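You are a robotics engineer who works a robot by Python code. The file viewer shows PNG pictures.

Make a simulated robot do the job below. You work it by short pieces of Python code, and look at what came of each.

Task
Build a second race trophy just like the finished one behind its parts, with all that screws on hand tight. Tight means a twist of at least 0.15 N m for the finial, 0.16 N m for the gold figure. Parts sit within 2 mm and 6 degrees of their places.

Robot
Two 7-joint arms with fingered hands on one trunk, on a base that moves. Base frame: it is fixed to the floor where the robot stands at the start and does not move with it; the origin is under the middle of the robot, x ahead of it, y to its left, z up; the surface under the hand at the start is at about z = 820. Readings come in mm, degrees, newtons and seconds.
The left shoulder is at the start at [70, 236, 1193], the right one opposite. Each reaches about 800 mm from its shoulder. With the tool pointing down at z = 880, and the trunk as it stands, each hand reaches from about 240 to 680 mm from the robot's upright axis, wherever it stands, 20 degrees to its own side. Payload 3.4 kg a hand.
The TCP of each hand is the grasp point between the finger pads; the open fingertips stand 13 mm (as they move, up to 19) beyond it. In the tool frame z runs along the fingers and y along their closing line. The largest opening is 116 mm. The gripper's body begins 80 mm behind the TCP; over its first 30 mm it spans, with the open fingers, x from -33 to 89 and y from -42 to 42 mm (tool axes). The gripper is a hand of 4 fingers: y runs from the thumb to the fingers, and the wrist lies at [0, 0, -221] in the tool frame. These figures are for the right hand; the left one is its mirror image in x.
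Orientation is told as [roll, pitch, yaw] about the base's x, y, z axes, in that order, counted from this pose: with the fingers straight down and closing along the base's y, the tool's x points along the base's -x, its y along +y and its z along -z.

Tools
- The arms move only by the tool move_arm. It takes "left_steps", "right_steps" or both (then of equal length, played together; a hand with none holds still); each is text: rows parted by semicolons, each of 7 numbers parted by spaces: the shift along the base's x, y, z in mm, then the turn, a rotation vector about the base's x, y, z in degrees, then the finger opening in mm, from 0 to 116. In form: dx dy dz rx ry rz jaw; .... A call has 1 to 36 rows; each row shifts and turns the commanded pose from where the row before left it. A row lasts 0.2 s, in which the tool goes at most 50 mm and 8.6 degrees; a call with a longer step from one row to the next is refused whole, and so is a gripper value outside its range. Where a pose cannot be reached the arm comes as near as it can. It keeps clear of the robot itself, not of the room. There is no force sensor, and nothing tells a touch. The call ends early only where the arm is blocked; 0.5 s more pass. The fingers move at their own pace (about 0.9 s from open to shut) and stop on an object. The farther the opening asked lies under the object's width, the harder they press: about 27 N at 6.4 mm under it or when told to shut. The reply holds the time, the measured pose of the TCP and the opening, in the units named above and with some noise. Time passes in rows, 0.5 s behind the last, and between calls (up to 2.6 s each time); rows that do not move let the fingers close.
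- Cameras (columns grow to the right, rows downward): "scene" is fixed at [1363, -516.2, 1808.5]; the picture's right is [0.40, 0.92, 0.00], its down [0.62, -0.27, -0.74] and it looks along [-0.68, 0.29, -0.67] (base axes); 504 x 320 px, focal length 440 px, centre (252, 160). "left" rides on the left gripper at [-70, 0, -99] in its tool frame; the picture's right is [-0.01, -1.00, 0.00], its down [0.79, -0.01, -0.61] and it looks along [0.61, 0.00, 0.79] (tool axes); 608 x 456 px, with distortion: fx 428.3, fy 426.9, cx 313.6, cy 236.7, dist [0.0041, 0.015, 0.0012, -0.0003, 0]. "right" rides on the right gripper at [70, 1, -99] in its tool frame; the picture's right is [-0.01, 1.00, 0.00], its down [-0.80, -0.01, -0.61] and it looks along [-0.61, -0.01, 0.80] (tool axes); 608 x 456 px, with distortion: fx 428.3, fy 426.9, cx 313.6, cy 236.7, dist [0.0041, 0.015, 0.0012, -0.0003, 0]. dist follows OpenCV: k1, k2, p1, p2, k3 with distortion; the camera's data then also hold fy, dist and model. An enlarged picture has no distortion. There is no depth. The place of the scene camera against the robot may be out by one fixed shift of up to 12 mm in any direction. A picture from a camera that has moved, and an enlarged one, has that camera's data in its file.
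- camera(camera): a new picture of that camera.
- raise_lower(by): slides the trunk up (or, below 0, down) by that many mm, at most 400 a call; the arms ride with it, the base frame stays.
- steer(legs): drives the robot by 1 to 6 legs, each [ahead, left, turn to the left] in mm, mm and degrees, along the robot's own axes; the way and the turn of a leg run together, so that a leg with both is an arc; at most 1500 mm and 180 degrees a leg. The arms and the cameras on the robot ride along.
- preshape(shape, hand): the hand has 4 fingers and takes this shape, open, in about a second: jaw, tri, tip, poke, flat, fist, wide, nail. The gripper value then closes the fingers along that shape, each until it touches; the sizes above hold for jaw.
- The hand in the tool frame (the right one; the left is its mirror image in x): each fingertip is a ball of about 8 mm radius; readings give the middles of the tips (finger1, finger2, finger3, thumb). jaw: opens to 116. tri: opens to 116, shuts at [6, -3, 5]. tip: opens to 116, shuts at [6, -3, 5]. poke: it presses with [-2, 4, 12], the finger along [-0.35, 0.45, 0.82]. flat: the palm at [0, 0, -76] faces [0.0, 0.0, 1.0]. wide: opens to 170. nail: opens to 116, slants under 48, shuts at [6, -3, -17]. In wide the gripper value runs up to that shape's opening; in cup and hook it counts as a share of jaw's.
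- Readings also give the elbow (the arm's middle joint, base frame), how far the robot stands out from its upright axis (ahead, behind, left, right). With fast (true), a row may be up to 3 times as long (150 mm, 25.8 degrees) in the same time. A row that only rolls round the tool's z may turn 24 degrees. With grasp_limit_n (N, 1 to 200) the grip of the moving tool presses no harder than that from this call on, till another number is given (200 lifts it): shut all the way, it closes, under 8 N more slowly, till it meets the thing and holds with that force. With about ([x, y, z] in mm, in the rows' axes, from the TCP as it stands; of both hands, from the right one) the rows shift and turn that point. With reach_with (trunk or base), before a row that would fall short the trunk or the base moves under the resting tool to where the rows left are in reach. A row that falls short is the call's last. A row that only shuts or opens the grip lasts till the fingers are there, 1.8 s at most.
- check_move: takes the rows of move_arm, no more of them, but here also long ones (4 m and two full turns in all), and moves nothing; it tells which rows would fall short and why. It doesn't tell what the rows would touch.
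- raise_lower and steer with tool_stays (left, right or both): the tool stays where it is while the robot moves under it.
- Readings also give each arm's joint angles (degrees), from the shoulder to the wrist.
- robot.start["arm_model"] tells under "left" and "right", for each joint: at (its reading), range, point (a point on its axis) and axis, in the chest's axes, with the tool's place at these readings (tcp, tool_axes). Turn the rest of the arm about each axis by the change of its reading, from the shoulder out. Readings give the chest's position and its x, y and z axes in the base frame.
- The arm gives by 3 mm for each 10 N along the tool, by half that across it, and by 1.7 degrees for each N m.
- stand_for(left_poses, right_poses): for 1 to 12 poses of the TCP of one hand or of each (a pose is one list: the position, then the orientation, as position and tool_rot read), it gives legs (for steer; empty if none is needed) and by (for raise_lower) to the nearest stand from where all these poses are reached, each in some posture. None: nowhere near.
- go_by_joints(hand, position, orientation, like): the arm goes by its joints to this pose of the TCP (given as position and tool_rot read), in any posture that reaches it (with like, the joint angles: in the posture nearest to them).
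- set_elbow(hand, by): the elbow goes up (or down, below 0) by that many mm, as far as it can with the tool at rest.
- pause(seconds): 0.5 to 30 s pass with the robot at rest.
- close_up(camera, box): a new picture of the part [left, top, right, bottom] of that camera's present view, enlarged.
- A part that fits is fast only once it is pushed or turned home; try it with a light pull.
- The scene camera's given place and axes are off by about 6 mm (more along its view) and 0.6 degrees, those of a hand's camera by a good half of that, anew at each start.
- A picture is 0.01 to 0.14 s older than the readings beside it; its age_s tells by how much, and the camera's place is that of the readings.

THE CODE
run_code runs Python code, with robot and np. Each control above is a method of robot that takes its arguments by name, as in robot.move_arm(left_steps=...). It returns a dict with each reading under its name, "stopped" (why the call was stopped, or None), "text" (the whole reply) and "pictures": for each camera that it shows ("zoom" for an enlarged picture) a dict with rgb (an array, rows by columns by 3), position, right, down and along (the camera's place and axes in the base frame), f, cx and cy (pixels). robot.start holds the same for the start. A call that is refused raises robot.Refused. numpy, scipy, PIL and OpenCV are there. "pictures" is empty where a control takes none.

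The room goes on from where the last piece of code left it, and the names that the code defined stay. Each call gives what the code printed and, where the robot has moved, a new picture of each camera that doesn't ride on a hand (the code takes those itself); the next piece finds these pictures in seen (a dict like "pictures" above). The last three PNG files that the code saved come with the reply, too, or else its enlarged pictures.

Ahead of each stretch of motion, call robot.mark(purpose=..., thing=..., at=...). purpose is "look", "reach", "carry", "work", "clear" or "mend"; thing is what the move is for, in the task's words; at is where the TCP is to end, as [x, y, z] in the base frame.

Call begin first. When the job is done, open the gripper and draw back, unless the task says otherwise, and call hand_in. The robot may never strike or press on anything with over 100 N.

Request:
begin()

```text
The code runs in /workdir/runs/start0.
clock: 0.0
left_position: [465.9, 93.5, 1143.9]
left_tool_rot: [0.0, 0.0, -0.1]
left_opening: 116.0
left_shape: jaw
left_fingertips: [[-19.1, 66.1, 4.6], [18.9, 66.2, 5.8], [18.8, -66.0, 4.7], [-19.0, -65.8, 4.7]]
left_joint angles: [101.2, 27.5, -73.5, 89.4, -79.7, 111.4, -24.7]
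left_elbow: [320.4, 337.0, 1253.0]
right_position: [426.4, -290.7, 1106.4]
right_tool_rot: [0.1, -0.1, -0.1]
right_opening: 115.9
right_shape: jaw
right_fingertips: [[19.4, 65.4, 4.7], [-18.8, 65.6, 5.0], [-18.7, -65.9, 5.1], [19.2, -66.4, 5.0]]
right_joint angles: [-15.6, 136.7, 20.8, 109.1, -47.4, 75.7, 118.9]
right_elbow: [150.6, -414.9, 1383.8]
trunk travel left (down, up): [-700.0, 240.0]
robot x, y, heading: [2.2, -1.2, 0.1]
stands out: [561.0, 263.0, 408.0, 494.0]
chest position: [4.3, -0.8, 1193.8]
chest axes: [[1.0, 0.0, -0.0027], [0.0, 1.0, 0.0006], [0.0027, -0.0006, 1.0]]
at 0 s; pictures: scene
```

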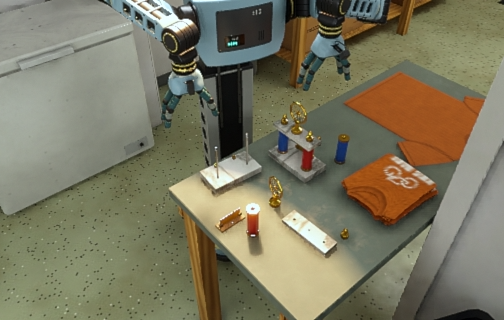

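```python
import numpy as np, cv2
from PIL import Image
print(robot.start.keys())
print(robot.start['arm_model'])
def save(p,name):
    Image.fromarray(p['rgb']).save(name)
r=robot.close_up(camera='scene',box=[185,90,375,270]); print(r['text']); Z1=r['pictures']['zoom']; save(Z1,'z1.png')
print({k:v for k,v in Z1.items() if k!='rgb'}, Z1['rgb'].shape)
r=robot.camera(camera='left'); L0=r['pictures']['left']; save(L0,'l0.png')
r=robot.camera(camera='right'); R0=r['pictures']['right']; save(R0,'r0.png')
print({k:v for k,v in R0.items() if k!='rgb'})
```

```text
dict_keys(['stopped', 'text', 'clock', 'left_position', 'left_tool_rot', 'left_opening', 'left_shape', 'left_fingertips', 'left_joint angles', 'left_elbow', 'right_position', 'right_tool_rot', 'right_opening', 'right_shape', 'right_fingertips', 'right_joint angles', 'right_elbow', 'trunk travel left (down, up)', 'robot x, y, heading', 'stands out', 'chest position', 'chest axes', 'pictures', 'arm_model'])
{'left': {'at': [101.21, 27.51, -73.54, 89.44, -79.7, 111.39, -24.69], 'range': [[-66.0, 170.0], [-23.0, 147.0], [-147.0, 147.0], [2.0, 144.0], [-164.0, 164.0], [-115.0, 115.0], [-172.0, 172.0]], 'point': [[66.8, 169.9, 0.2], [66.8, 236.8, 0.1], [138.2, 274.7, 14.4], [315.5, 338.8, 58.3], [377.9, 270.2, 98.9], [457.8, 95.6, 174.7], [458.1, 95.6, 119.7]], 'axis': [[0.0, -1.0, 0.0006], [-0.197, 0.0006, 0.9804], [-0.8695, -0.462, -0.1744], [0.3172, -0.2519, -0.9143], [-0.3871, 0.8457, -0.3673], [0.9085, 0.4178, 0.0045], [-0.0053, 0.0006, 1.0]], 'slides': [False, False, False, False, False, False, False], 'tcp': [458.9, 95.5, -46.7], 'tool_axes': [[-1.0, 0.0, -0.0053], [0.0, 1.0, -0.0006], [0.0053, -0.0006, -1.0]]}, 'right': {'at': [-15.55, 136.69, 20.79, 109.11, -47.35, 75.72, 118.9], 'range': [[-66.0, 170.0], [-23.0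, 147.0], [-147.0, 147.0], [2.0, 144.0], [-164.0, 164.0], [-115.0, 115.0], [-172.0, 172.0]], 'point': [[66.8, -168.4, 0.4], [66.8, -235.3, 0.4], [82.7, -291.6, 58.0], [147.4, -415.4, 192.0], [244.2, -386.1, 187.3], [419.5, -289.4, 137.2], [419.7, -289.4, 82.2]], 'axis': [[0.0, -1.0, 0.0006], [-0.9641, 0.0002, 0.2655], [0.1932, -0.6855, 0.702], [-0.1719, 0.6807, 0.7121], [0.8495, 0.4685, -0.2427], [-0.4834, 0.8754, -0.0022], [0.0046, 0.0, -1.0]], 'slides': [False, False, False, False, False, False, False], 'tcp': [420.5, -289.4, -84.2], 'tool_axes': [[-1.0, -0.0001, -0.0046], [-0.0001, 1.0, 0.0], [0.0046, 0.0, -1.0]]}}
1.78 times; it has an f, cx and cy of its own
{'position': array([1363. , -516.2, 1808.5]), 'right': array([0.397 , 0.9178, 0.    ]), 'down': array([ 0.6156, -0.2662, -0.7418]), 'along': array([-0.6808,  0.2944, -0.6707]), 'f': 781.5, 'cx': 202.2, 'cy': 124.4, 'age_s': 0.052} (320, 504, 3)
{'position': array([ 356.9, -288.3, 1205.3]), 'right': array([1.04e-02, 1.00e+00, 9.00e-04]), 'down': array([ 0.7957, -0.0087,  0.6056]), 'along': array([ 0.6056, -0.0056, -0.7957]), 'f': 428.3, 'cx': 313.6, 'cy': 236.7, 'fy': 426.9, 'dist': array([ 0.0041,  0.015 ,  0.0012, -0.0003,  0.    ]), 'model': 'radial', 'age_s': 0.047}
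at 0 s; pictures: z1.png, l0.png, r0.png
```

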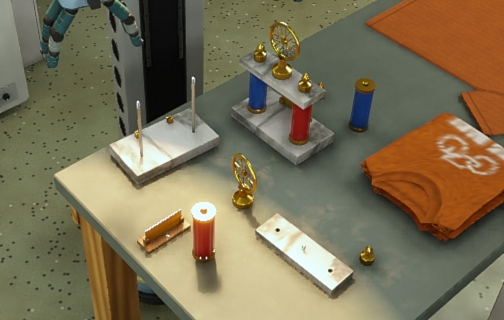

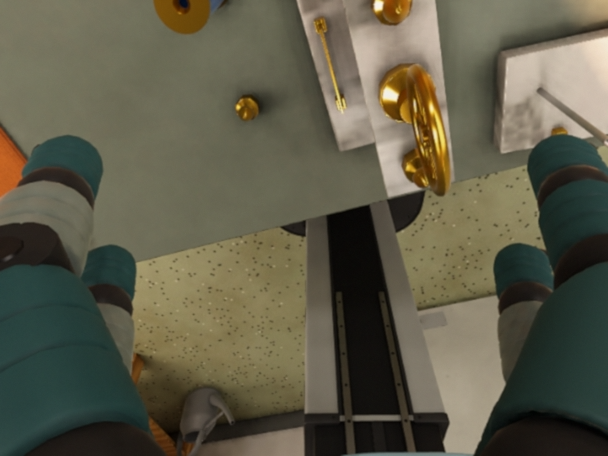

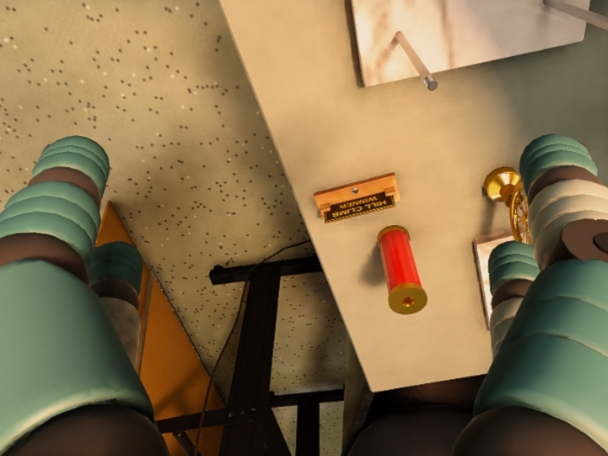

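```python
def zoom(cam,box,name,scale=2):
    r=robot.close_up(camera=cam,box=box); p=r['pictures']['zoom']
    im=Image.fromarray(p['rgb']); 
    if scale!=1: im=im.resize((im.width*scale,im.height*scale),Image.LANCZOS)
    im.save(name); print(r['text'],p['f'],p['cx'],p['cy'],p['rgb'].shape); return p
ZA=zoom('scene',[245,95,365,185],'za.png')
ZB=zoom('scene',[190,135,280,200],'zb.png')
ZC=zoom('scene',[205,170,360,265],'zc.png')
```

```text
3.56 times; it has an f, cx and cy of its own 1563.0 63.6 231.1 (320, 504, 3)
4.92 times; it has an f, cx and cy of its own 2164.2 335.7 123.1 (320, 504, 3)
3.25 times; it has an f, cx and cy of its own 1429.4 152.8 -27.0 (320, 504, 3)
at 0 s; pictures: za.png, zb.png, zc.png
```

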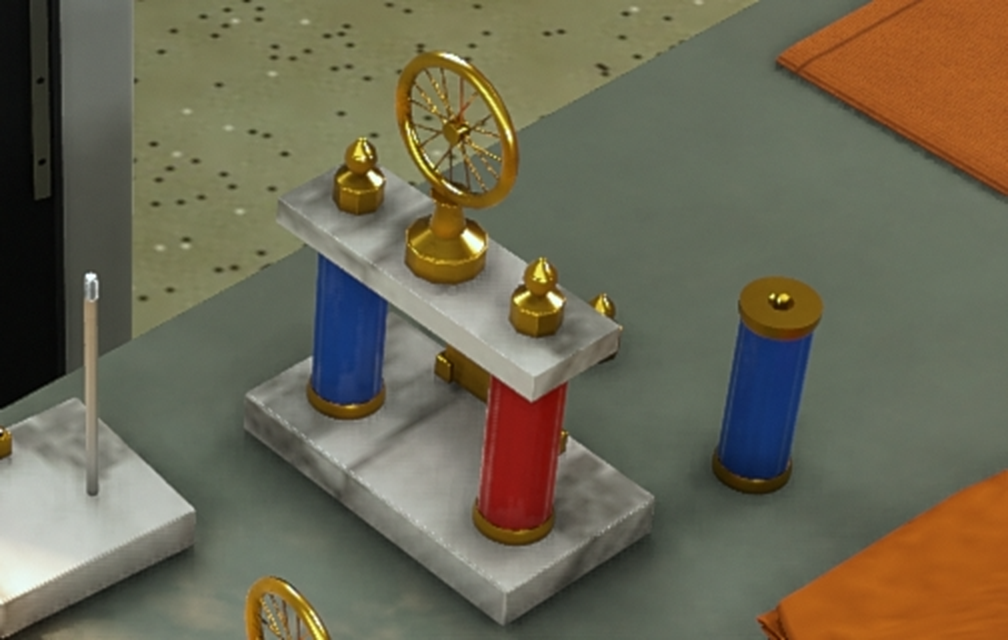

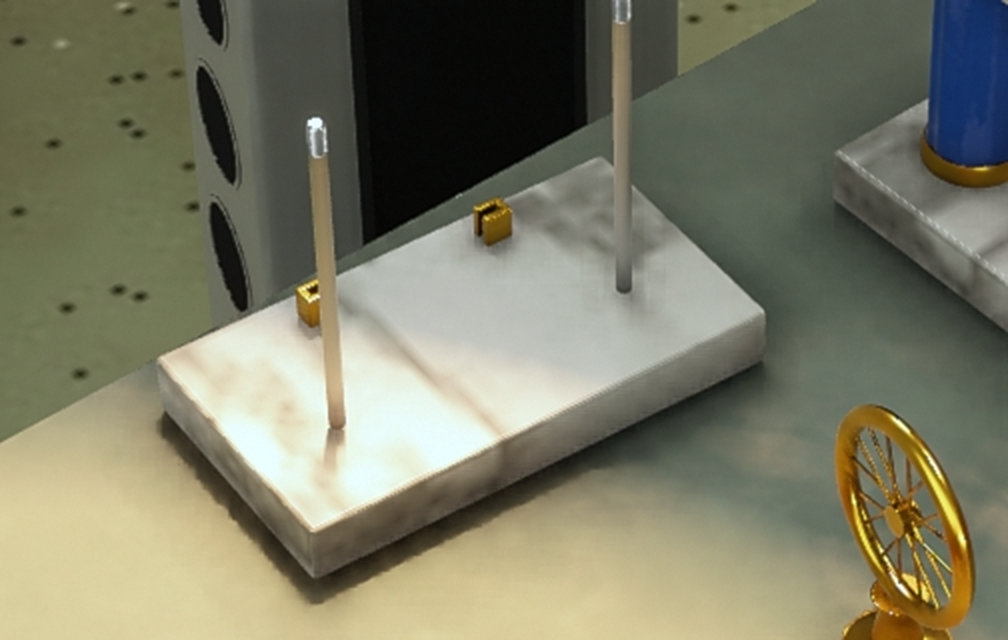

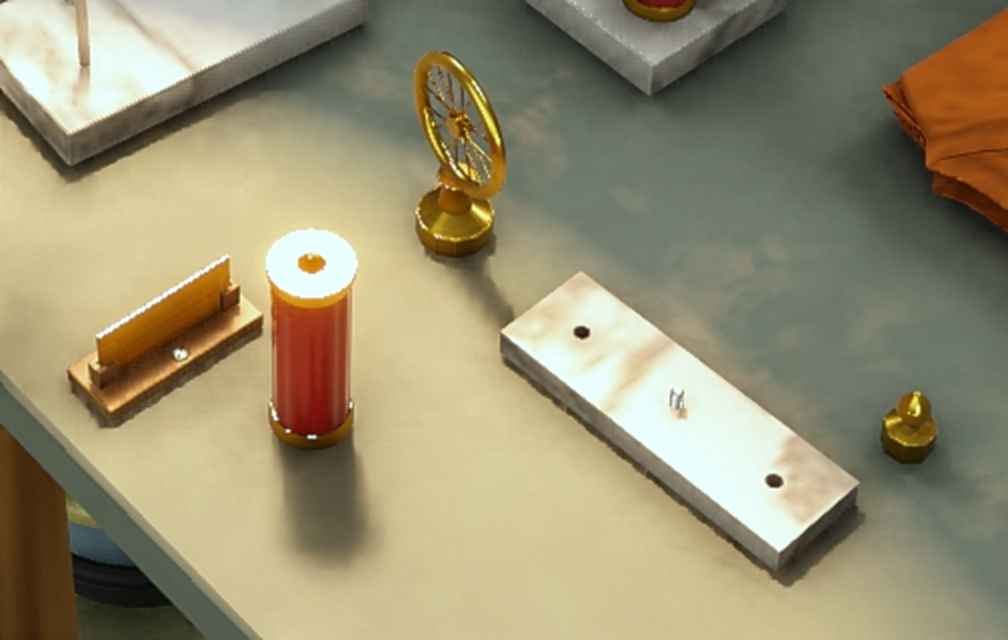

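```python
ZL1=zoom('left',[270,0,500,210],'zl1.png')
ZR1=zoom('right',[295,150,455,330],'zr1.png')
ZR2=zoom('right',[340,0,608,130],'zr2.png')
```

```text
2.16 times; it has an f, cx and cy of its own 924.4 150.0 512.1 (454, 608, 3)
2.52 times; it has an f, cx and cy of its own 1077.9 149.4 219.0 (454, 608, 3)
2.28 times; it has an f, cx and cy of its own 977.4 -60.4 545.7 (454, 608, 3)
at 0 s; pictures: zl1.png, zr1.png, zr2.png
```

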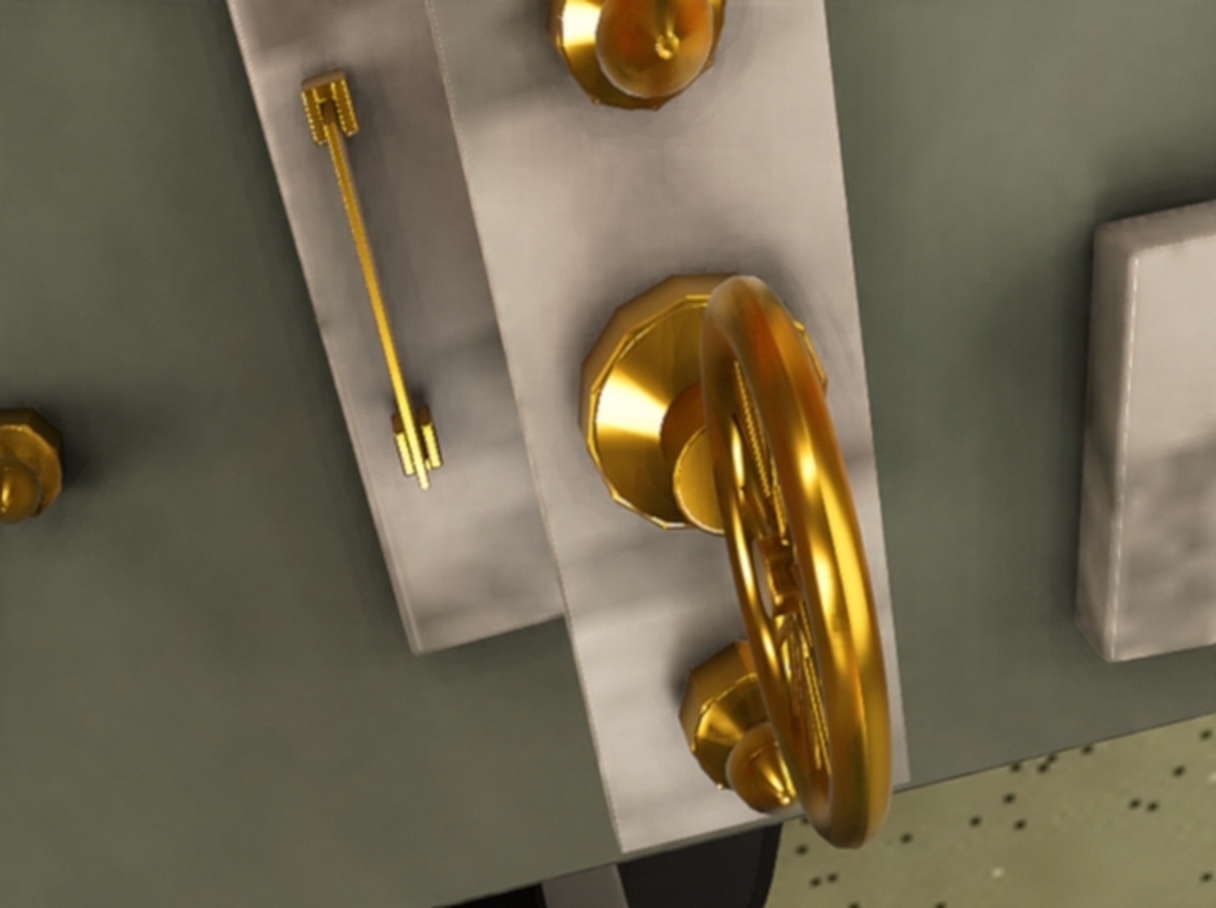

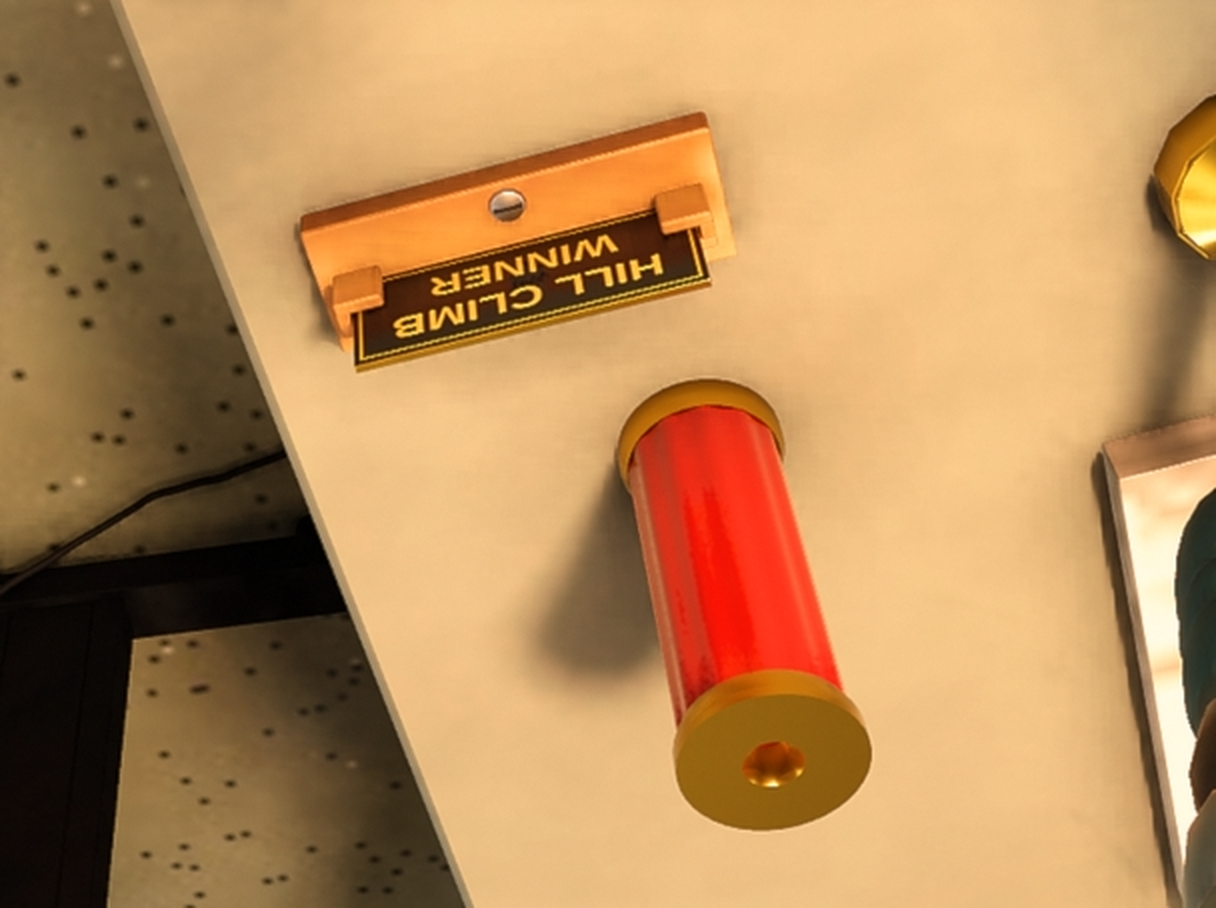

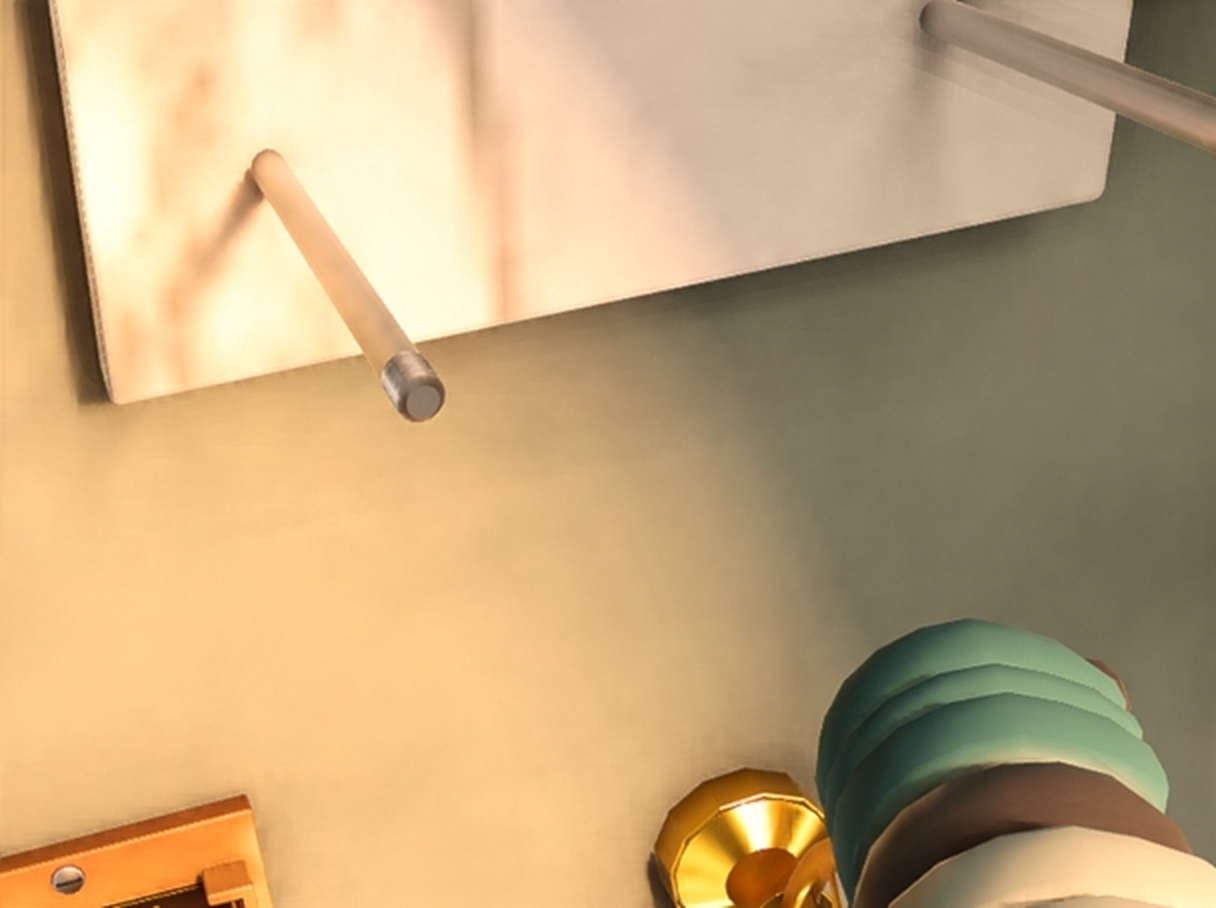

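```python
def ray(p,u,v,s=1):
    u=u/s; v=v/s
    x=(u-p['cx'])/p['f']; y=(v-p['cy'])/p.get('fy',p['f'])
    if 'dist' in p and p['dist'] is not None:
        pt=cv2.undistortPoints(np.array([[[x,y]]],float),np.eye(3),np.array(p['dist'],float))[0,0]; x,y=pt
    d=np.array(p['along'])+x*np.array(p['right'])+y*np.array(p['down'])
    return np.array(p['position'],float), d/np.linalg.norm(d)
def onz(p,u,v,z,s=1):
    o,d=ray(p,u,v,s); return o+d*(z-o[2])/d[2]
def tri(*rays):
    A=np.zeros((3,3)); b=np.zeros(3)
    for o,d in rays:
        M=np.eye(3)-np.outer(d,d); A+=M; b+=M@o
    X=np.linalg.solve(A,b)
    res=[np.linalg.norm(np.cross(X-o,d)) for o,d in rays]
    return X.round(1),np.round(res,1)
def proj(p,X,s=1):
    X=np.array(X,float)-np.array(p['position'])
    x=X@np.array(p['right'])/(X@np.array(p['along'])); y=X@np.array(p['down'])/(X@np.array(p['along']))
    if 'dist' in p and p['dist'] is not None:
        k1,k2,p1,p2,k3=p['dist']; r2=x*x+y*y; k=1+k1*r2+k2*r2*r2+k3*r2**3
        x,y=x*k+2*p1*x*y+p2*(r2+2*x*x), y*k+p1*(r2+2*y*y)+2*p2*x*y
    return np.array([p['cx']+p['f']*x,p['cy']+p.get('fy',p['f'])*y])*s
np.set_printoptions(suppress=True,precision=2,linewidth=150)
print('rodR top',tri(ray(ZB,316,123,2),ray(ZR2,422,402,2)))
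print('rodR bot',tri(ray(ZB,336,425,2),ray(ZR2,267,166,2)))
print('rodL bot',tri(ray(ZB,624,289,2),ray(ZR2,935,20,2)))
print('base corner',tri(ray(ZB,315,530,2),ray(ZR2,116,402,2)))
print('base corner2',tri(ray(ZB,764,313,2),ray(ZR2,1103,197,2)),tri(ray(ZB,764,313,2),ray(ZL1,1135,253,2)))
print('base corner3',tri(ray(ZB,601,157,2),ray(ZL1,1113,660,2)))
print('red top',tri(ray(ZC,312,262,2),ray(ZR1,773,764,2)))
print('plate top R',tri(ray(ZC,97,336,2),ray(ZR1,356,370,2)))
print('plate top L',tri(ray(ZC,228,257,2),ray(ZR1,711,284,2)))
print('topplate corner',tri(ray(ZC,501,331,2),ray(ZR1,1118,476,2)))
print('model finial near',tri(ray(ZA,361,139,2),ray(ZL1,785,800,2)))
print('model finial far',tri(ray(ZA,541,259,2),ray(ZL1,665,46,2)))
print('model top corner',tri(ray(ZA,278,200,2),ray(ZL1,909,782,2)))
print('finial 1',tri(ray(ZA,603,294,2),ray(ZL1,10,495,2)))
print('rodL top',tri(ray(ZA,91,275,2),ray(R0,640,25)))
print('blue top',tri(ray(ZA,781,300,2),ray(L0,181,4)))
```

```text
rodR top (array([ 430.2, -226.9,  979.6]), array([0.1, 0.1]))
rodR bot (array([ 431.2, -226.3,  856.2]), array([1.5, 1.5]))
rodL bot (array([ 410.9, -121.6,  857.7]), array([0.4, 0.4]))
base corner (array([ 470.2, -248.1,  854.4]), array([1., 1.]))
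base corner2 (array([437.7, -84.1, 855.9]), array([0.6, 0.6])) (array([431.1, -78.2, 846.5]), array([2.5, 2.5]))
base corner3 (array([340.5, -98. , 847.9]), array([2.6, 2.6]))
red top (array([ 645.8, -203.5,  926.1]), array([0.3, 0.3]))
plate top R (array([ 598.6, -281.1,  865.6]), array([1.6, 1.6]))
plate top L (array([ 579.5, -213.7,  866.1]), array([0.7, 0.7]))
topplate corner (array([ 646.6, -113.7,  841. ]), array([0.8, 0.8]))
model finial near (array([389.2,  18. , 996.4]), array([2.5, 2.5]))
model finial far (array([493.6,  49.8, 996.9]), array([2.1, 2.1]))
model top corner (array([372.9, -13.5, 961.5]), array([2.1, 2.1]))
finial 1 (array([386.8, 154.5, 865.7]), array([0.8, 0.8]))
rodL top (array([ 404. , -122.3,  973.5]), array([5.3, 5.3]))
blue top (array([485.9, 180.9, 927.8]), array([0.4, 0.4]))
at 0 s; pictures: none, as the robot has not moved
```

```python
ZH1=zoom('scene',[140,40,240,135],'zh1.png')
ZH2=zoom('scene',[285,10,375,95],'zh2.png')
ZH3=zoom('scene',[160,170,300,320],'zh3.png')
```

```text
3.37 times; it has an f, cx and cy of its own 1480.7 460.8 404.2 (320, 504, 3)
3.76 times; it has an f, cx and cy of its own 1655.0 -41.6 564.7 (320, 504, 3)
2.13 times; it has an f, cx and cy of its own 937.8 298.9 -21.3 (320, 504, 3)
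at 0 s; pictures: zh1.png, zh2.png, zh3.png
```

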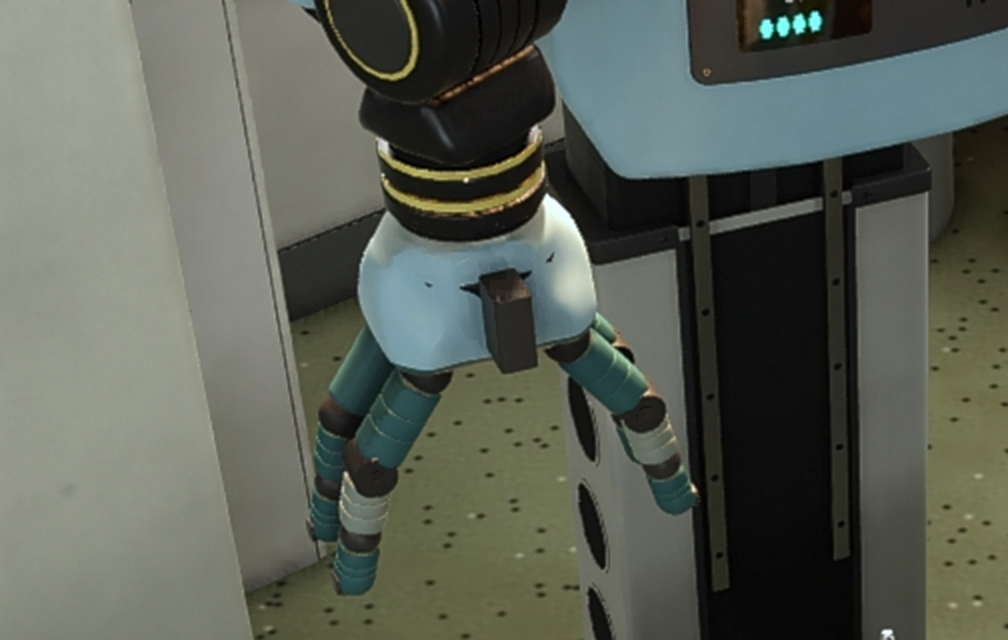

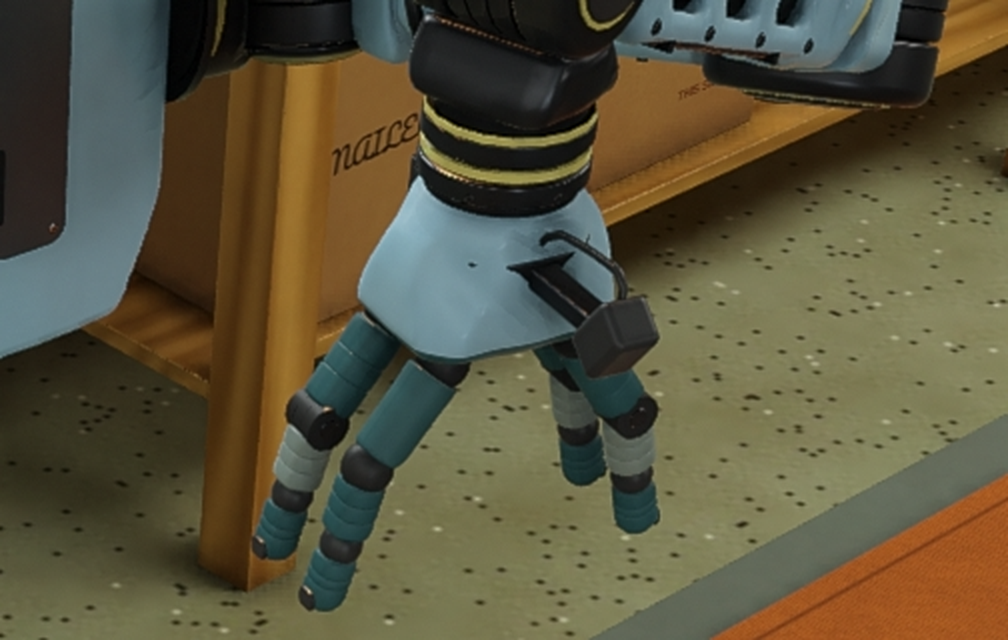

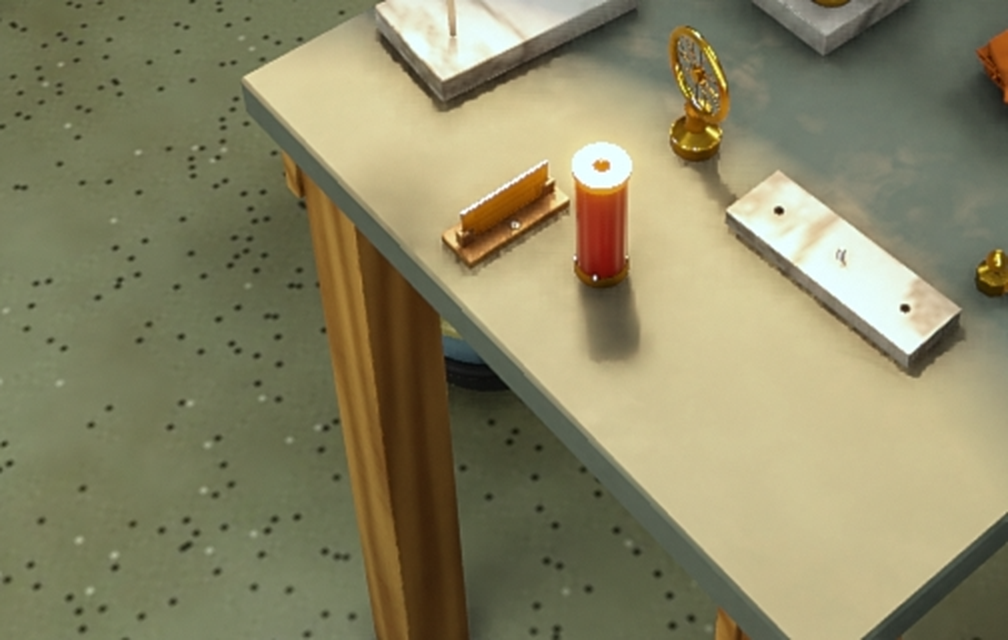

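```python
from scipy.spatial.transform import Rotation as Rot
R0m=np.diag([-1.,1,-1])
def Rtool(rpy): return Rot.from_euler('xyz',rpy,degrees=True).as_matrix()@R0m
def rpy_of(R): return Rot.from_matrix(R@R0m.T).as_euler('xyz',degrees=True)
st=robot.start
for h,Z in (('right',ZH1),('left',ZH2)):
    P=np.array(st[h+'_position']); R=Rtool(st[h+'_tool_rot'])
    for t in st[h+'_fingertips']: print(h,t,proj(Z,P+R@np.array(t),2))
print(proj(ZH1,R0['position'],2),proj(ZH2,L0['position'],2), L0['position'])
S0=st['pictures']['scene']
for nm,(u,v) in dict(corner=(168.5,187),edgeL=(405,62),cornerfar=(302,330),edge2=(440,192)).items(): print(nm,onz(S0,u,v,828))
print('corner',onz(ZH3,243,78,828,2),onz(ZH3,765,620,828,2),onz(ZH3,1008,505,828,2))
print('edge L cam',onz(L0,135,262,828),onz(L0,530,165,828))
print('edge R cam',onz(R0,222,0,828),onz(R0,372,390,828),onz(R0,485,375,828))
for nm,(u,v) in dict(tp1=(501,331),tp2=(582,272),tp3=(859,484),tp4=(779,553),h1=(582,332),h2=(774,481),stud=(677,405)).items(): print(nm,onz(ZC,u,v,841,2))
print('fin2',onz(ZC,909,446,828,2),'fig',onz(ZC,454,231,828,2),'red',onz(ZC,311,419,828,2))
for nm,(u,v) in dict(b1=(315,530),b2=(764,313),b3=(601,157),b4=(158,361),rR=(336,425),rL=(624,289),cL=(493,234),cR=(312,316)).items(): print(nm,onz(ZB,u,v,853,2))
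```

```text
right [19.4, 65.4, 4.7] [646.46 461.86]
right [-18.8, 65.6, 5.0] [678.69 513.44]
right [-18.7, -65.9, 5.1] [358.45 594.13]
right [19.2, -66.4, 5.0] [331.75 540.1 ]
left [-19.1, 66.1, 4.6] [638.89 534.34]
left [18.9, 66.2, 5.8] [584.87 488.17]
left [18.8, -66.0, 4.7] [280.35 559.68]
left [-19.0, -65.8, 4.7] [329.58 611.28]
[434.47 212.93] [602.55 386.32] [ 536.    94.9 1242.6]
corner [ 379.57 -374.22  828.  ]
edgeL [ 43.85 789.98 828.  ]
cornerfar [ 955.89 -213.27  828.  ]
edge2 [732.23 386.95 828.  ]
corner [ 385.34 -374.71  828.  ] [ 913.16 -219.58  828.  ] [905.23 -54.94 828.  ]
edge L cam [175.92 319.86 828.  ] [ 318.94 -139.82  828.  ]
edge R cam [ 411.19 -359.71  828.  ] [ 938.66 -205.19  828.  ] [901.97 -42.5  828.  ]
tp1 [ 646.4  -112.82  841.  ]
tp2 [630.01 -64.3  841.  ]
tp3 [780.21 -12.37 841.  ]
tp4 [797.19 -60.77 841.  ]
h1 [661.03 -80.44 841.  ]
h2 [764.77 -44.16 841.  ]
stud [713.28 -61.86 841.  ]
fin2 [763.58  24.69 828.  ] fig [ 574.52 -100.77  828.  ] red [ 648.48 -204.68  828.  ]
b1 [ 468.88 -248.71  853.  ]
b2 [434.59 -82.08 853.  ]
b3 [ 342.58 -100.77  853.  ]
b4 [ 378.18 -269.18  853.  ]
rR [ 428.22 -226.99  853.  ]
rL [ 406.06 -119.2   853.  ]
cL [ 364.21 -148.46  853.  ]
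cR [ 377.86 -216.81  853.  ]
at 0 s; pictures: none, as the robot has not moved
```

```python
ZF=zoom('scene',[245,168,315,212],'zf.png')
ZG=zoom('scene',[262,96,342,150],'zg.png')
ZI=zoom('left',[205,70,300,141],'zi.png')
```

```text
7.20 times; it has an f, cx and cy of its own 3165.1 50.4 -56.0 (320, 504, 3)
5.93 times; it has an f, cx and cy of its own 2605.0 -44.3 379.3 (320, 504, 3)
6.38 times; it has an f, cx and cy of its own 2731.8 693.3 1067.2 (454, 608, 3)
at 0 s; pictures: zf.png, zg.png, zi.png
```

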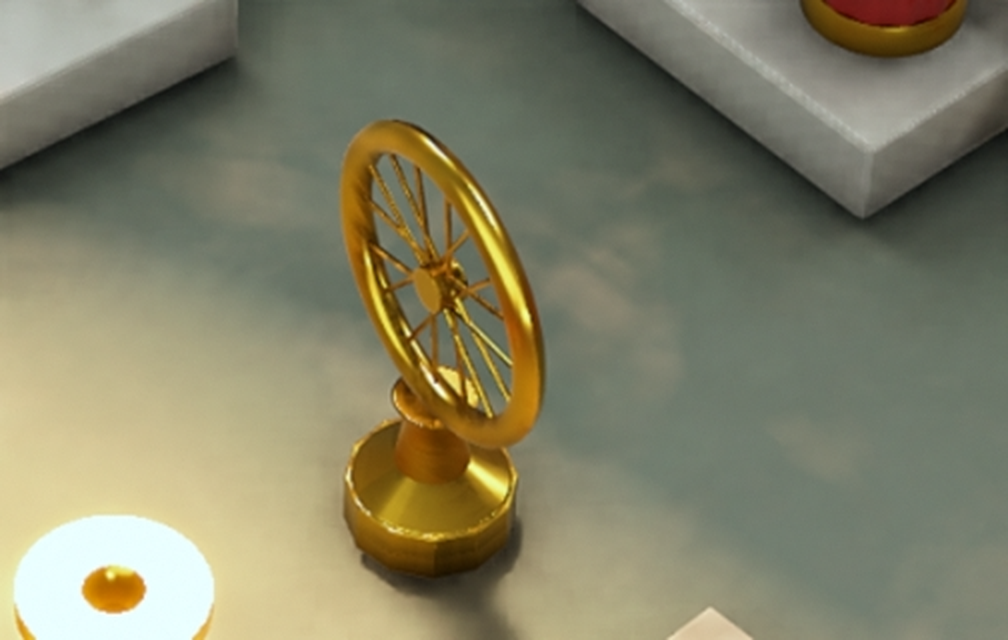

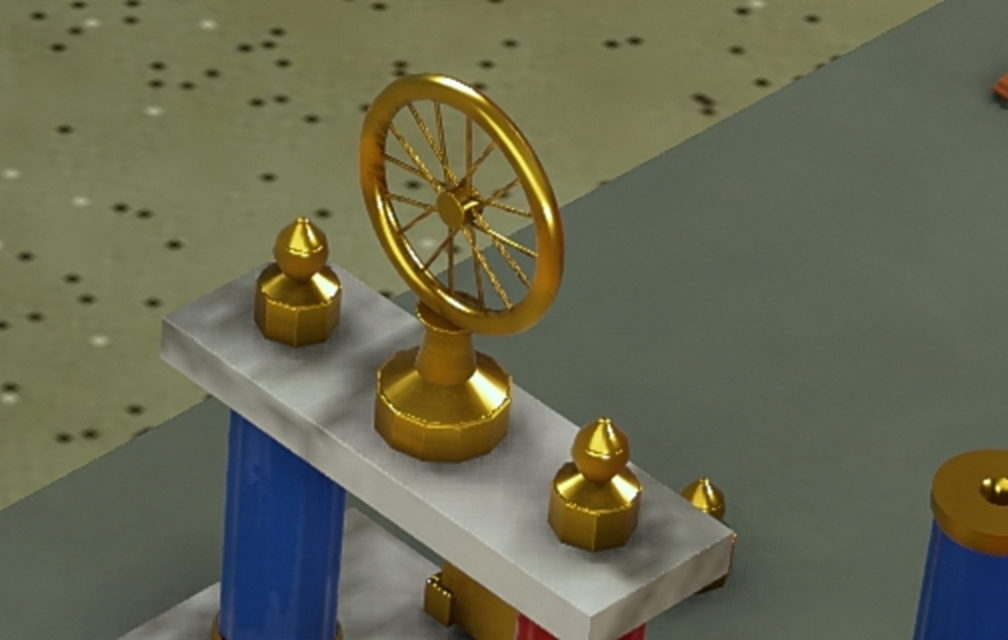

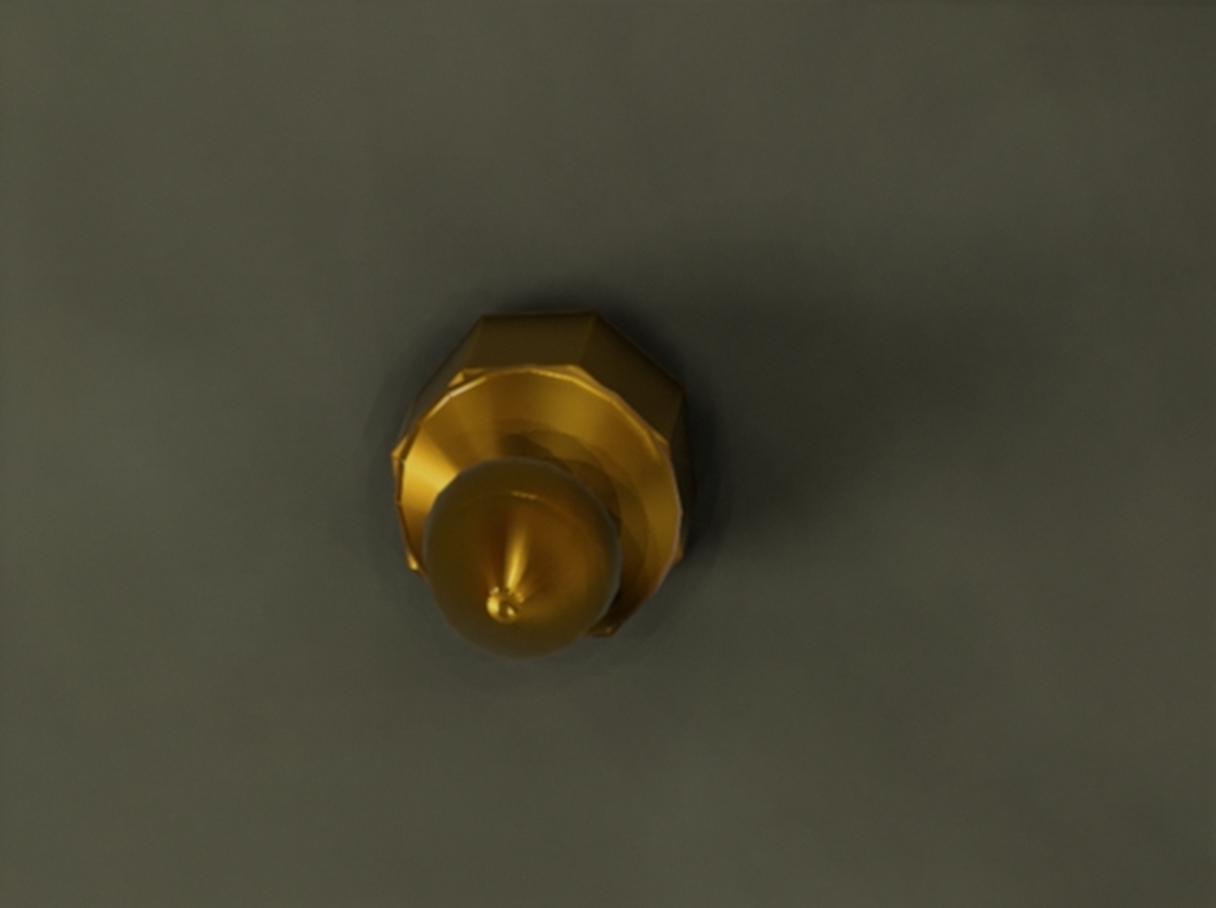

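```python
def height_on_axis(p,u,v,xy,s=1):
    o,d=ray(p,u,v,s); t=((np.array(xy)-o[:2])@d[:2])/(d[:2]@d[:2]); return o+t*d
fig=onz(ZF,431,518,828,2); print('fig',fig)
print('hub',height_on_axis(ZF,443,283,fig[:2],2),'footTop',height_on_axis(ZF,432,478,fig[:2],2),'neck',height_on_axis(ZF,435,397,fig[:2],2))
D=np.linalg.norm(fig-ZF['position']); print('foot dia',174/2/ZF['f']*((fig-ZF['position'])@ZF['along']))
# wheel fit
from scipy.optimize import least_squares
def wheel_outline_fit(p,pts_out,pts_in,c0,yaw0):
    th=np.linspace(0,2*np.pi,720)
    def res(x):
        c=np.array([c0[0],c0[1],x[0]]); e=np.array([np.cos(x[1]),np.sin(x[1]),0]); 
        ring=c+x[2]*(np.outer(np.cos(th),e)+np.outer(np.sin(th),[0,0,1]))
        out=[]
        for (u,v) in pts_out+pts_in:
            o,d=ray(p,u,v,2); out.append(np.min(np.linalg.norm(np.cross(ring-o,d),axis=1))-x[3])
        return out
    r=least_squares(res,[c0[2],yaw0,28,3.5]); return r.x[0],np.degrees(r.x[1]),r.x[2],r.x[3],np.round(r.fun,2)
print(wheel_outline_fit(ZF,[(390,120),(340,195),(545,375),(500,447),(480,185),(395,370)],[(385,153),(365,210),(511,360),(497,417)],[fig[0],fig[1],897],0.0))
m=tri(ray(ZG,462,204,2),ray(ZL1,778,575,2));print('model hub',m)
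print(wheel_outline_fit(ZG,[(430,73),(360,150),(564,255),(502,334),(520,135),(400,282)],[(425,98),(384,160),(539,250),(500,311)],m[0],0.28))
f1=onz(ZG,297,315,961,2); print(f1,height_on_axis(ZG,303,218,f1[:2],2),height_on_axis(ZG,298,285,f1[:2],2),height_on_axis(ZG,301,250,f1[:2],2), 86/2/ZG['f']*((f1-ZG['position'])@ZG['along']),55/2/ZG['f']*((f1-ZG['position'])@ZG['along']))
print('model top corners',onz(ZG,163,320,961,2),onz(ZG,591,618,961,2),onz(ZG,732,535,961,2))
# arm model
AM=robot.start['arm_model']
def fk(h,q):
    m=AM[h]; R=np.eye(3); t=np.zeros(3); pts=[]
    for i in range(7):
        a=np.array(m['axis'][i]); a=a/np.linalg.norm(a); p=np.array(m['point'][i])
        pts.append(R@p+t)
        Ri=Rot.from_rotvec(a*np.radians(q[i]-m['at'][i])).as_matrix()
        t=R@(p-Ri@p)+t; R=R@Ri
    return R@np.array(m['tcp'])+t, R@np.array(m['tool_axes']).T, pts
for h in ('left','right'):
    print(fk(h,AM[h]['at'])[0], fk(h,[0]*7)[:2], np.array(fk(h,[0]*7)[2]))
```

```text
fig [ 574.38 -100.33  828.  ]
hub [ 574.36 -100.36  897.86] footTop [ 574.28 -100.53  840.23] neck [ 574.16 -100.74  864.56]
foot dia 36.199242123363526
(np.float64(897.584979149523), np.float64(-3.520783694766137), np.float64(25.087460404946555), np.float64(7.545346015316778), array([ 2.04,  4.  ,  3.17,  1.99, -0.97,  0.39, -2.58, -1.15, -3.65, -3.23]))
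model hub (array([ 441.8,   35. , 1032.1]), array([2.3, 2.3]))
(np.float64(1031.0038685894126), np.float64(16.01108725665166), np.float64(30.180449060673272), np.float64(3.702577238122044), array([ 3.3 ,  3.25, -1.28, -1.33, -0.48,  2.48, -2.66, -3.06, -0.04, -0.31]))
[381.18  20.85 961.  ] [381.17  20.85 993.01] [381.07  20.65 970.99] [381.17  20.84 982.56] 23.02609076437099 14.725988279539587
model top corners [368.92 -13.02 961.  ] [522.08  32.54 961.  ] [507.77  81.27 961.  ]
[458.9  95.5 -46.7] (array([  68.75,  236.44, -798.28]), array([[ 0.,  1.,  0.],
       [ 1., -0., -0.],
       [-0.,  0., -1.]])) [[  66.8   169.9     0.2 ]
 [  66.74  236.8     0.17]
 [  66.94  236.72  -81.92]
 [  96.08  236.65 -273.29]
 [  67.64  236.64 -370.44]
 [  68.17  236.53 -576.87]
 [  68.34  236.47 -631.87]]
[ 420.5 -289.4  -84.2] (array([  69.1 , -235.83, -798.  ]), array([[-0.,  1.,  0.],
       [ 1.,  0., -0.],
       [-0.,  0., -1.]])) [[  66.8  -168.4     0.4 ]
 [  66.81 -235.3     0.4 ]
 [  67.08 -235.32  -81.7 ]
 [  96.29 -235.47 -273.05]
 [  67.86 -235.48 -370.22]
 [  68.44 -235.63 -576.6 ]
 [  68.64 -235.69 -631.6 ]]
at 0 s; pictures: none, as the robot has not moved
```

```python
for i in range(4):
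    r=robot.camera(camera='right'); p=r['pictures']['right']; print(p['position'],np.round(p['along'],4).tolist(),np.round(p['right'],4).tolist(), [k for k in r.keys()])
print(r['text'])
r=robot.check_move(right_steps='163 44 -200 0 0 -74 40; 0 0 -48 0 0 0 40; 0 0 60 0 0 0 0; -218 64 0 0 0 -4 0; 0 0 -40 0 0 0 0'); print(r['text'])
r=robot.check_move(right_steps='163 44 -200 0 0 106 40; 0 0 -48 0 0 0 40; 0 0 60 0 0 0 0; -218 64 0 0 0 -4 0; 0 0 -40 0 0 0 0'); print(r['text'])
r=robot.stand_for(right_poses=[[589,-247,858,0,0,-74],[371,-183,880,0,0,-78],[647,-204,910,0,0,0],[406,-119,1065,0,0,0],[713,-62,838,0,0,19],[417,-173,990,0,0,-78],[574,-100,900,0,0,0]],left_poses=[[486,181,910,0,0,0],[428,-227,1065,0,0,0],[387,154,838,0,0,0],[406,-119,980,0,0,0]]); print(r['text'])
r=robot.stand_for(right_poses=[[764,25,838,0,0,0],[428,-227,975,0,0,0],[713,-62,838,0,0,19]]); print(r['text'])
r=robot.stand_for(left_poses=[[764,25,838,0,0,0],[406,-119,975,0,0,0]]); print(r['text'])
```

```text
[ 356.9 -288.3 1205.3] [0.6056, -0.0056, -0.7957] [0.0104, 1.0, 0.0009] ['stopped', 'text', 'taken', 'pictures']
[ 356.9 -288.3 1205.3] [0.6056, -0.0056, -0.7957] [0.0104, 1.0, 0.0009] ['stopped', 'text', 'taken', 'pictures']
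[ 356.9 -288.3 1205.3] [0.6056, -0.0056, -0.7957] [0.0104, 1.0, 0.0009] ['stopped', 'text', 'taken', 'pictures']
[ 356.9 -288.3 1205.3] [0.6056, -0.0056, -0.7957] [0.0104, 1.0, 0.0009] ['stopped', 'text', 'taken', 'pictures']
taken
right hand would fall short: row 1, 2, 3, 4, 5 (row 1: joint 2, 7 at its end (1 is at the shoulder); short by 68.0 mm and 19.0 degrees; another posture of the arm reaches the last pose; with reach_with the robot looks for a place from which the rows are in reach)
right fingertips at the last pose, as now bent (base frame): [[431.0, -150.0, 874.0], [439.0, -187.0, 874.0], [310.0, -214.0, 874.0], [302.0, -177.0, 874.0]]
right hand would fall short: row 1, 2, 3, 4 (row 1: joint 1, 2 at its end (1 is at the shoulder); short by 46.0 mm and 18.0 degrees; another posture of the arm reaches the last pose; with reach_with the robot looks for a place from which the rows are in reach)
right fingertips at the last pose, as now bent (base frame): [[310.0, -214.0, 874.0], [302.0, -177.0, 874.0], [431.0, -150.0, 874.0], [439.0, -187.0, 874.0]]
legs: None
by: None
legs: [[225.0, 225.0, 0.0], [0.0, 0.0, 15.0]]
by: 0.0
legs: [[225.0, 0.0, 0.0], [0.0, 0.0, -15.0]]
by: 0.0
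at 0 s; pictures: scene
```

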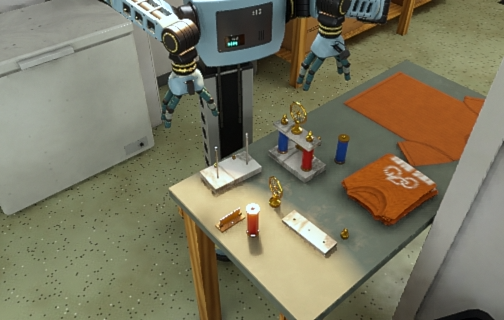

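```python
RNG=np.array(AM['right']['range'])
# zero-pose screws for fast fk
SC={}
for h in ('left','right'):
    m=AM[h]; R=np.eye(3); t=np.zeros(3); ax=[]; pt=[]
    for i in range(7):
        a=np.array(m['axis'][i]); a=a/np.linalg.norm(a); p=np.array(m['point'][i])
        ax.append(R@a); pt.append(R@p+t)
        Ri=Rot.from_rotvec(a*np.radians(-m['at'][i])).as_matrix(); t=R@(p-Ri@p)+t; R=R@Ri
    SC[h]=(np.array(ax),np.array(pt),R@np.array(m['tcp'])+t,R@np.array(m['tool_axes']).T)
    print(h,np.round(ax,2).tolist())
def rod(a,th):
    K=np.array([[0,-a[2],a[1]],[a[2],0,-a[0]],[-a[1],a[0],0]]); return np.eye(3)+np.sin(th)*K+(1-np.cos(th))*K@K
def fkj(h,q):
    ax,pt,tcp,Rt=SC[h]; R=np.eye(3); t=np.zeros(3); A=[];P=[]
    for i in range(7):
        A.append(R@ax[i]); P.append(R@pt[i]+t)
        Ri=rod(ax[i],np.radians(q[i])); t=R@(pt[i]-Ri@pt[i])+t; R=R@Ri
    X=R@tcp+t; A=np.array(A);P=np.array(P)
    J=np.vstack([np.cross(A,X-P).T,A.T*200])
    return X,R@Rt,J,P
def to_chest(X,R,stand):
    x,y,hd,zc=stand; Rc=Rot.from_euler('z',hd,degrees=True).as_matrix()
    return Rc.T@(np.array(X,float)-[x,y,zc]),Rc.T@R
def ik(h,X,R,q0,it=80,center=0.0):
    q=np.array(q0,float); mid=RNG.mean(1); half=(RNG[:,1]-RNG[:,0])/2
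    for k in range(it):
        x,r,J,P=fkj(h,q); e=np.r_[X-x,200*Rot.from_matrix(R@r.T).as_rotvec()]
        Jp=J.T@np.linalg.inv(J@J.T+25*np.eye(6)); dq=np.degrees(Jp@e)
        if center and k<it-10:
            g=-((q-mid)/half)**5*center; g[6]=0; dq+=(np.eye(7)-Jp@J)@g
        n=np.abs(dq).max(); dq*=min(1,15/max(n,1e-9)); q=np.clip(q+dq,RNG[:,0],RNG[:,1])
    x,r,J,P=fkj(h,q); return q,np.linalg.norm(X-x),np.degrees(np.linalg.norm(Rot.from_matrix(R@r.T).as_rotvec())),P[3]
def sols(h,pos,rpy,stand,n=24):
    X,R=to_chest(pos,Rtool(rpy),stand); rs=np.random.RandomState(0); out=[]
    for i in range(n):
        q0=RNG[:,0]+rs.rand(7)*(RNG[:,1]-RNG[:,0]); q,e,a,el=ik(h,X,R,q0,it=70,center=8)
        if e<1 and a<0.5 and not any(np.abs(q-o[0]).max()<25 for o in out): out.append((q,el))
    return out
SA=(3,-1,0,1193)
for nm,pos,rpy in (('plate pick',[589,-247,858],[0,0,-74]),('plate pick',[589,-247,858],[0,0,106]),('plate put',[371,-183,880],[0,0,-78]),('plate put',[371,-183,880],[0,0,102])):
    print(nm,rpy)
    for q,el in sols('right',pos,rpy,SA): print('   ',q.round(0),el.round(0))
```

```text
left [[0.0, -1.0, 0.0], [1.0, 0.0, 0.0], [-0.0, 0.0, 1.0], [0.0, -1.0, 0.0], [-0.0, 0.0, 1.0], [0.0, -1.0, 0.0], [-0.0, 0.0, 1.0]]
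right [[0.0, -1.0, 0.0], [-1.0, 0.0, -0.0], [0.0, -0.0, -1.0], [-0.0, -1.0, 0.0], [0.0, -0.0, -1.0], [0.0, -1.0, 0.0], [0.0, -0.0, -1.0]]
plate pick [0, 0, -74]
    [  80.   32.  -96.   58.  -91.   77. -169.] [ 310. -355.  -43.]
    [  50.  -13.   26.   59.  -28. -102.  -30.] [ 290. -185. -152.]
    [ 68.  31. -72.  59.  71. -86.  10.] [ 302. -352.  -83.]
    [ 57. -23.  48.  59. 130.  95. 141.] [ 297. -150. -124.]
    [  47.    4.   -5.   59.    7. -105.  -14.] [ 286. -253. -165.]
plate pick [0, 0, 106]
    [  71.   31.  -77.   58. -105.   84.   10.] [ 304. -354.  -74.]
    [  47.    5.   -6.   59.    8. -105.  167.] [ 286. -256. -165.]
    [  76.   32.  -87.   59.   82.  -80. -169.] [ 307. -356.  -57.]
    [  52.  -17.   34.   59.  -37. -100.  146.] [ 292. -169. -143.]
plate put [0, 0, -78]
    [  60.   57.  -76.  125. -110.   90. -126.] [ 221. -448.  -81.]
    [ 61.  57. -78. 125.  71. -89.  54.] [ 222. -449.  -76.]
    [  88.   56. -106.  125.   79.  -76.   58.] [ 241. -448.  -14.]
    [-58. 140.  36. 125.  94. -51.  60.] [ 266. -398.   98.]
plate put [0, 0, 102]
    [  58.   56.  -74.  125. -110.   91.   54.] [ 219. -448.  -85.]
    [  85.   57. -103.  125. -102.   77.   58.] [ 239. -449.  -20.]
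    [  71.   58.  -88.  125.   74.  -84. -124.] [ 229. -451.  -54.]
    [-57. 141.  35. 125. -85.  50.  60.] [ 266. -396.  101.]
at 0 s; pictures: none, as the robot has not moved
```

```python
print('mast cap +y',tri(ray(L0,305,418),ray(ZH1,930,192,2)),'-y',tri(ray(L0,447,415),ray(ZH1,590,262,2)))
print('base rim',onz(L0,281,228,100),onz(L0,424,192,100),onz(ZH3,480,389,10,2),onz(ZH3,447,380,10,2))
Za=zoom('scene',[170,0,330,110],'za.png')
Zb=zoom('scene',[165,185,265,320],'zb.png')
im=Image.fromarray(S0['rgb']).resize((1512,960),Image.LANCZOS); a=np.array(im)
def draw(a,p,pts,s,col=(255,0,255),closed=False):
    uv=np.array([proj(p,X,s) for X in pts]); cv2.polylines(a,[np.round((uv-0.5)*16).astype(np.int32)],closed,col,1,cv2.LINE_AA,4)
th=np.linspace(0,2*np.pi,60)
draw(a,S0,[[263*np.cos(t),263*np.sin(t),10] for t in th],3)
U=np.array([0.959,0.283,0]);W=np.array([-0.283,0.959,0])
for (u,w) in ((300,-425),(360,-425),(360,-365),(300,-365)):
    draw(a,S0,[u*U+w*W+[0,0,z] for z in (0,800)],3,(0,255,255))
Image.fromarray(a).save('ov.png')
```

```text
mast cap +y (array([-54.7, 102.1, 904.6]), array([1.9, 1.9])) -y (array([ -60.2, -107.6,  900. ]), array([2.4, 2.4]))
base rim [-302.86  196.44  100.  ] [-159.03 -253.33  100.  ] [ 157.28 -141.07   10.  ] [ 130.82 -171.39   10.  ]
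2.91 times; it has an f, cx and cy of its own 1278.8 257.8 465.5 (320, 504, 3)
2.37 times; it has an f, cx and cy of its own 1042.0 339.7 -59.3 (320, 504, 3)
at 0 s; pictures: za.png, zb.png, ov.png
```

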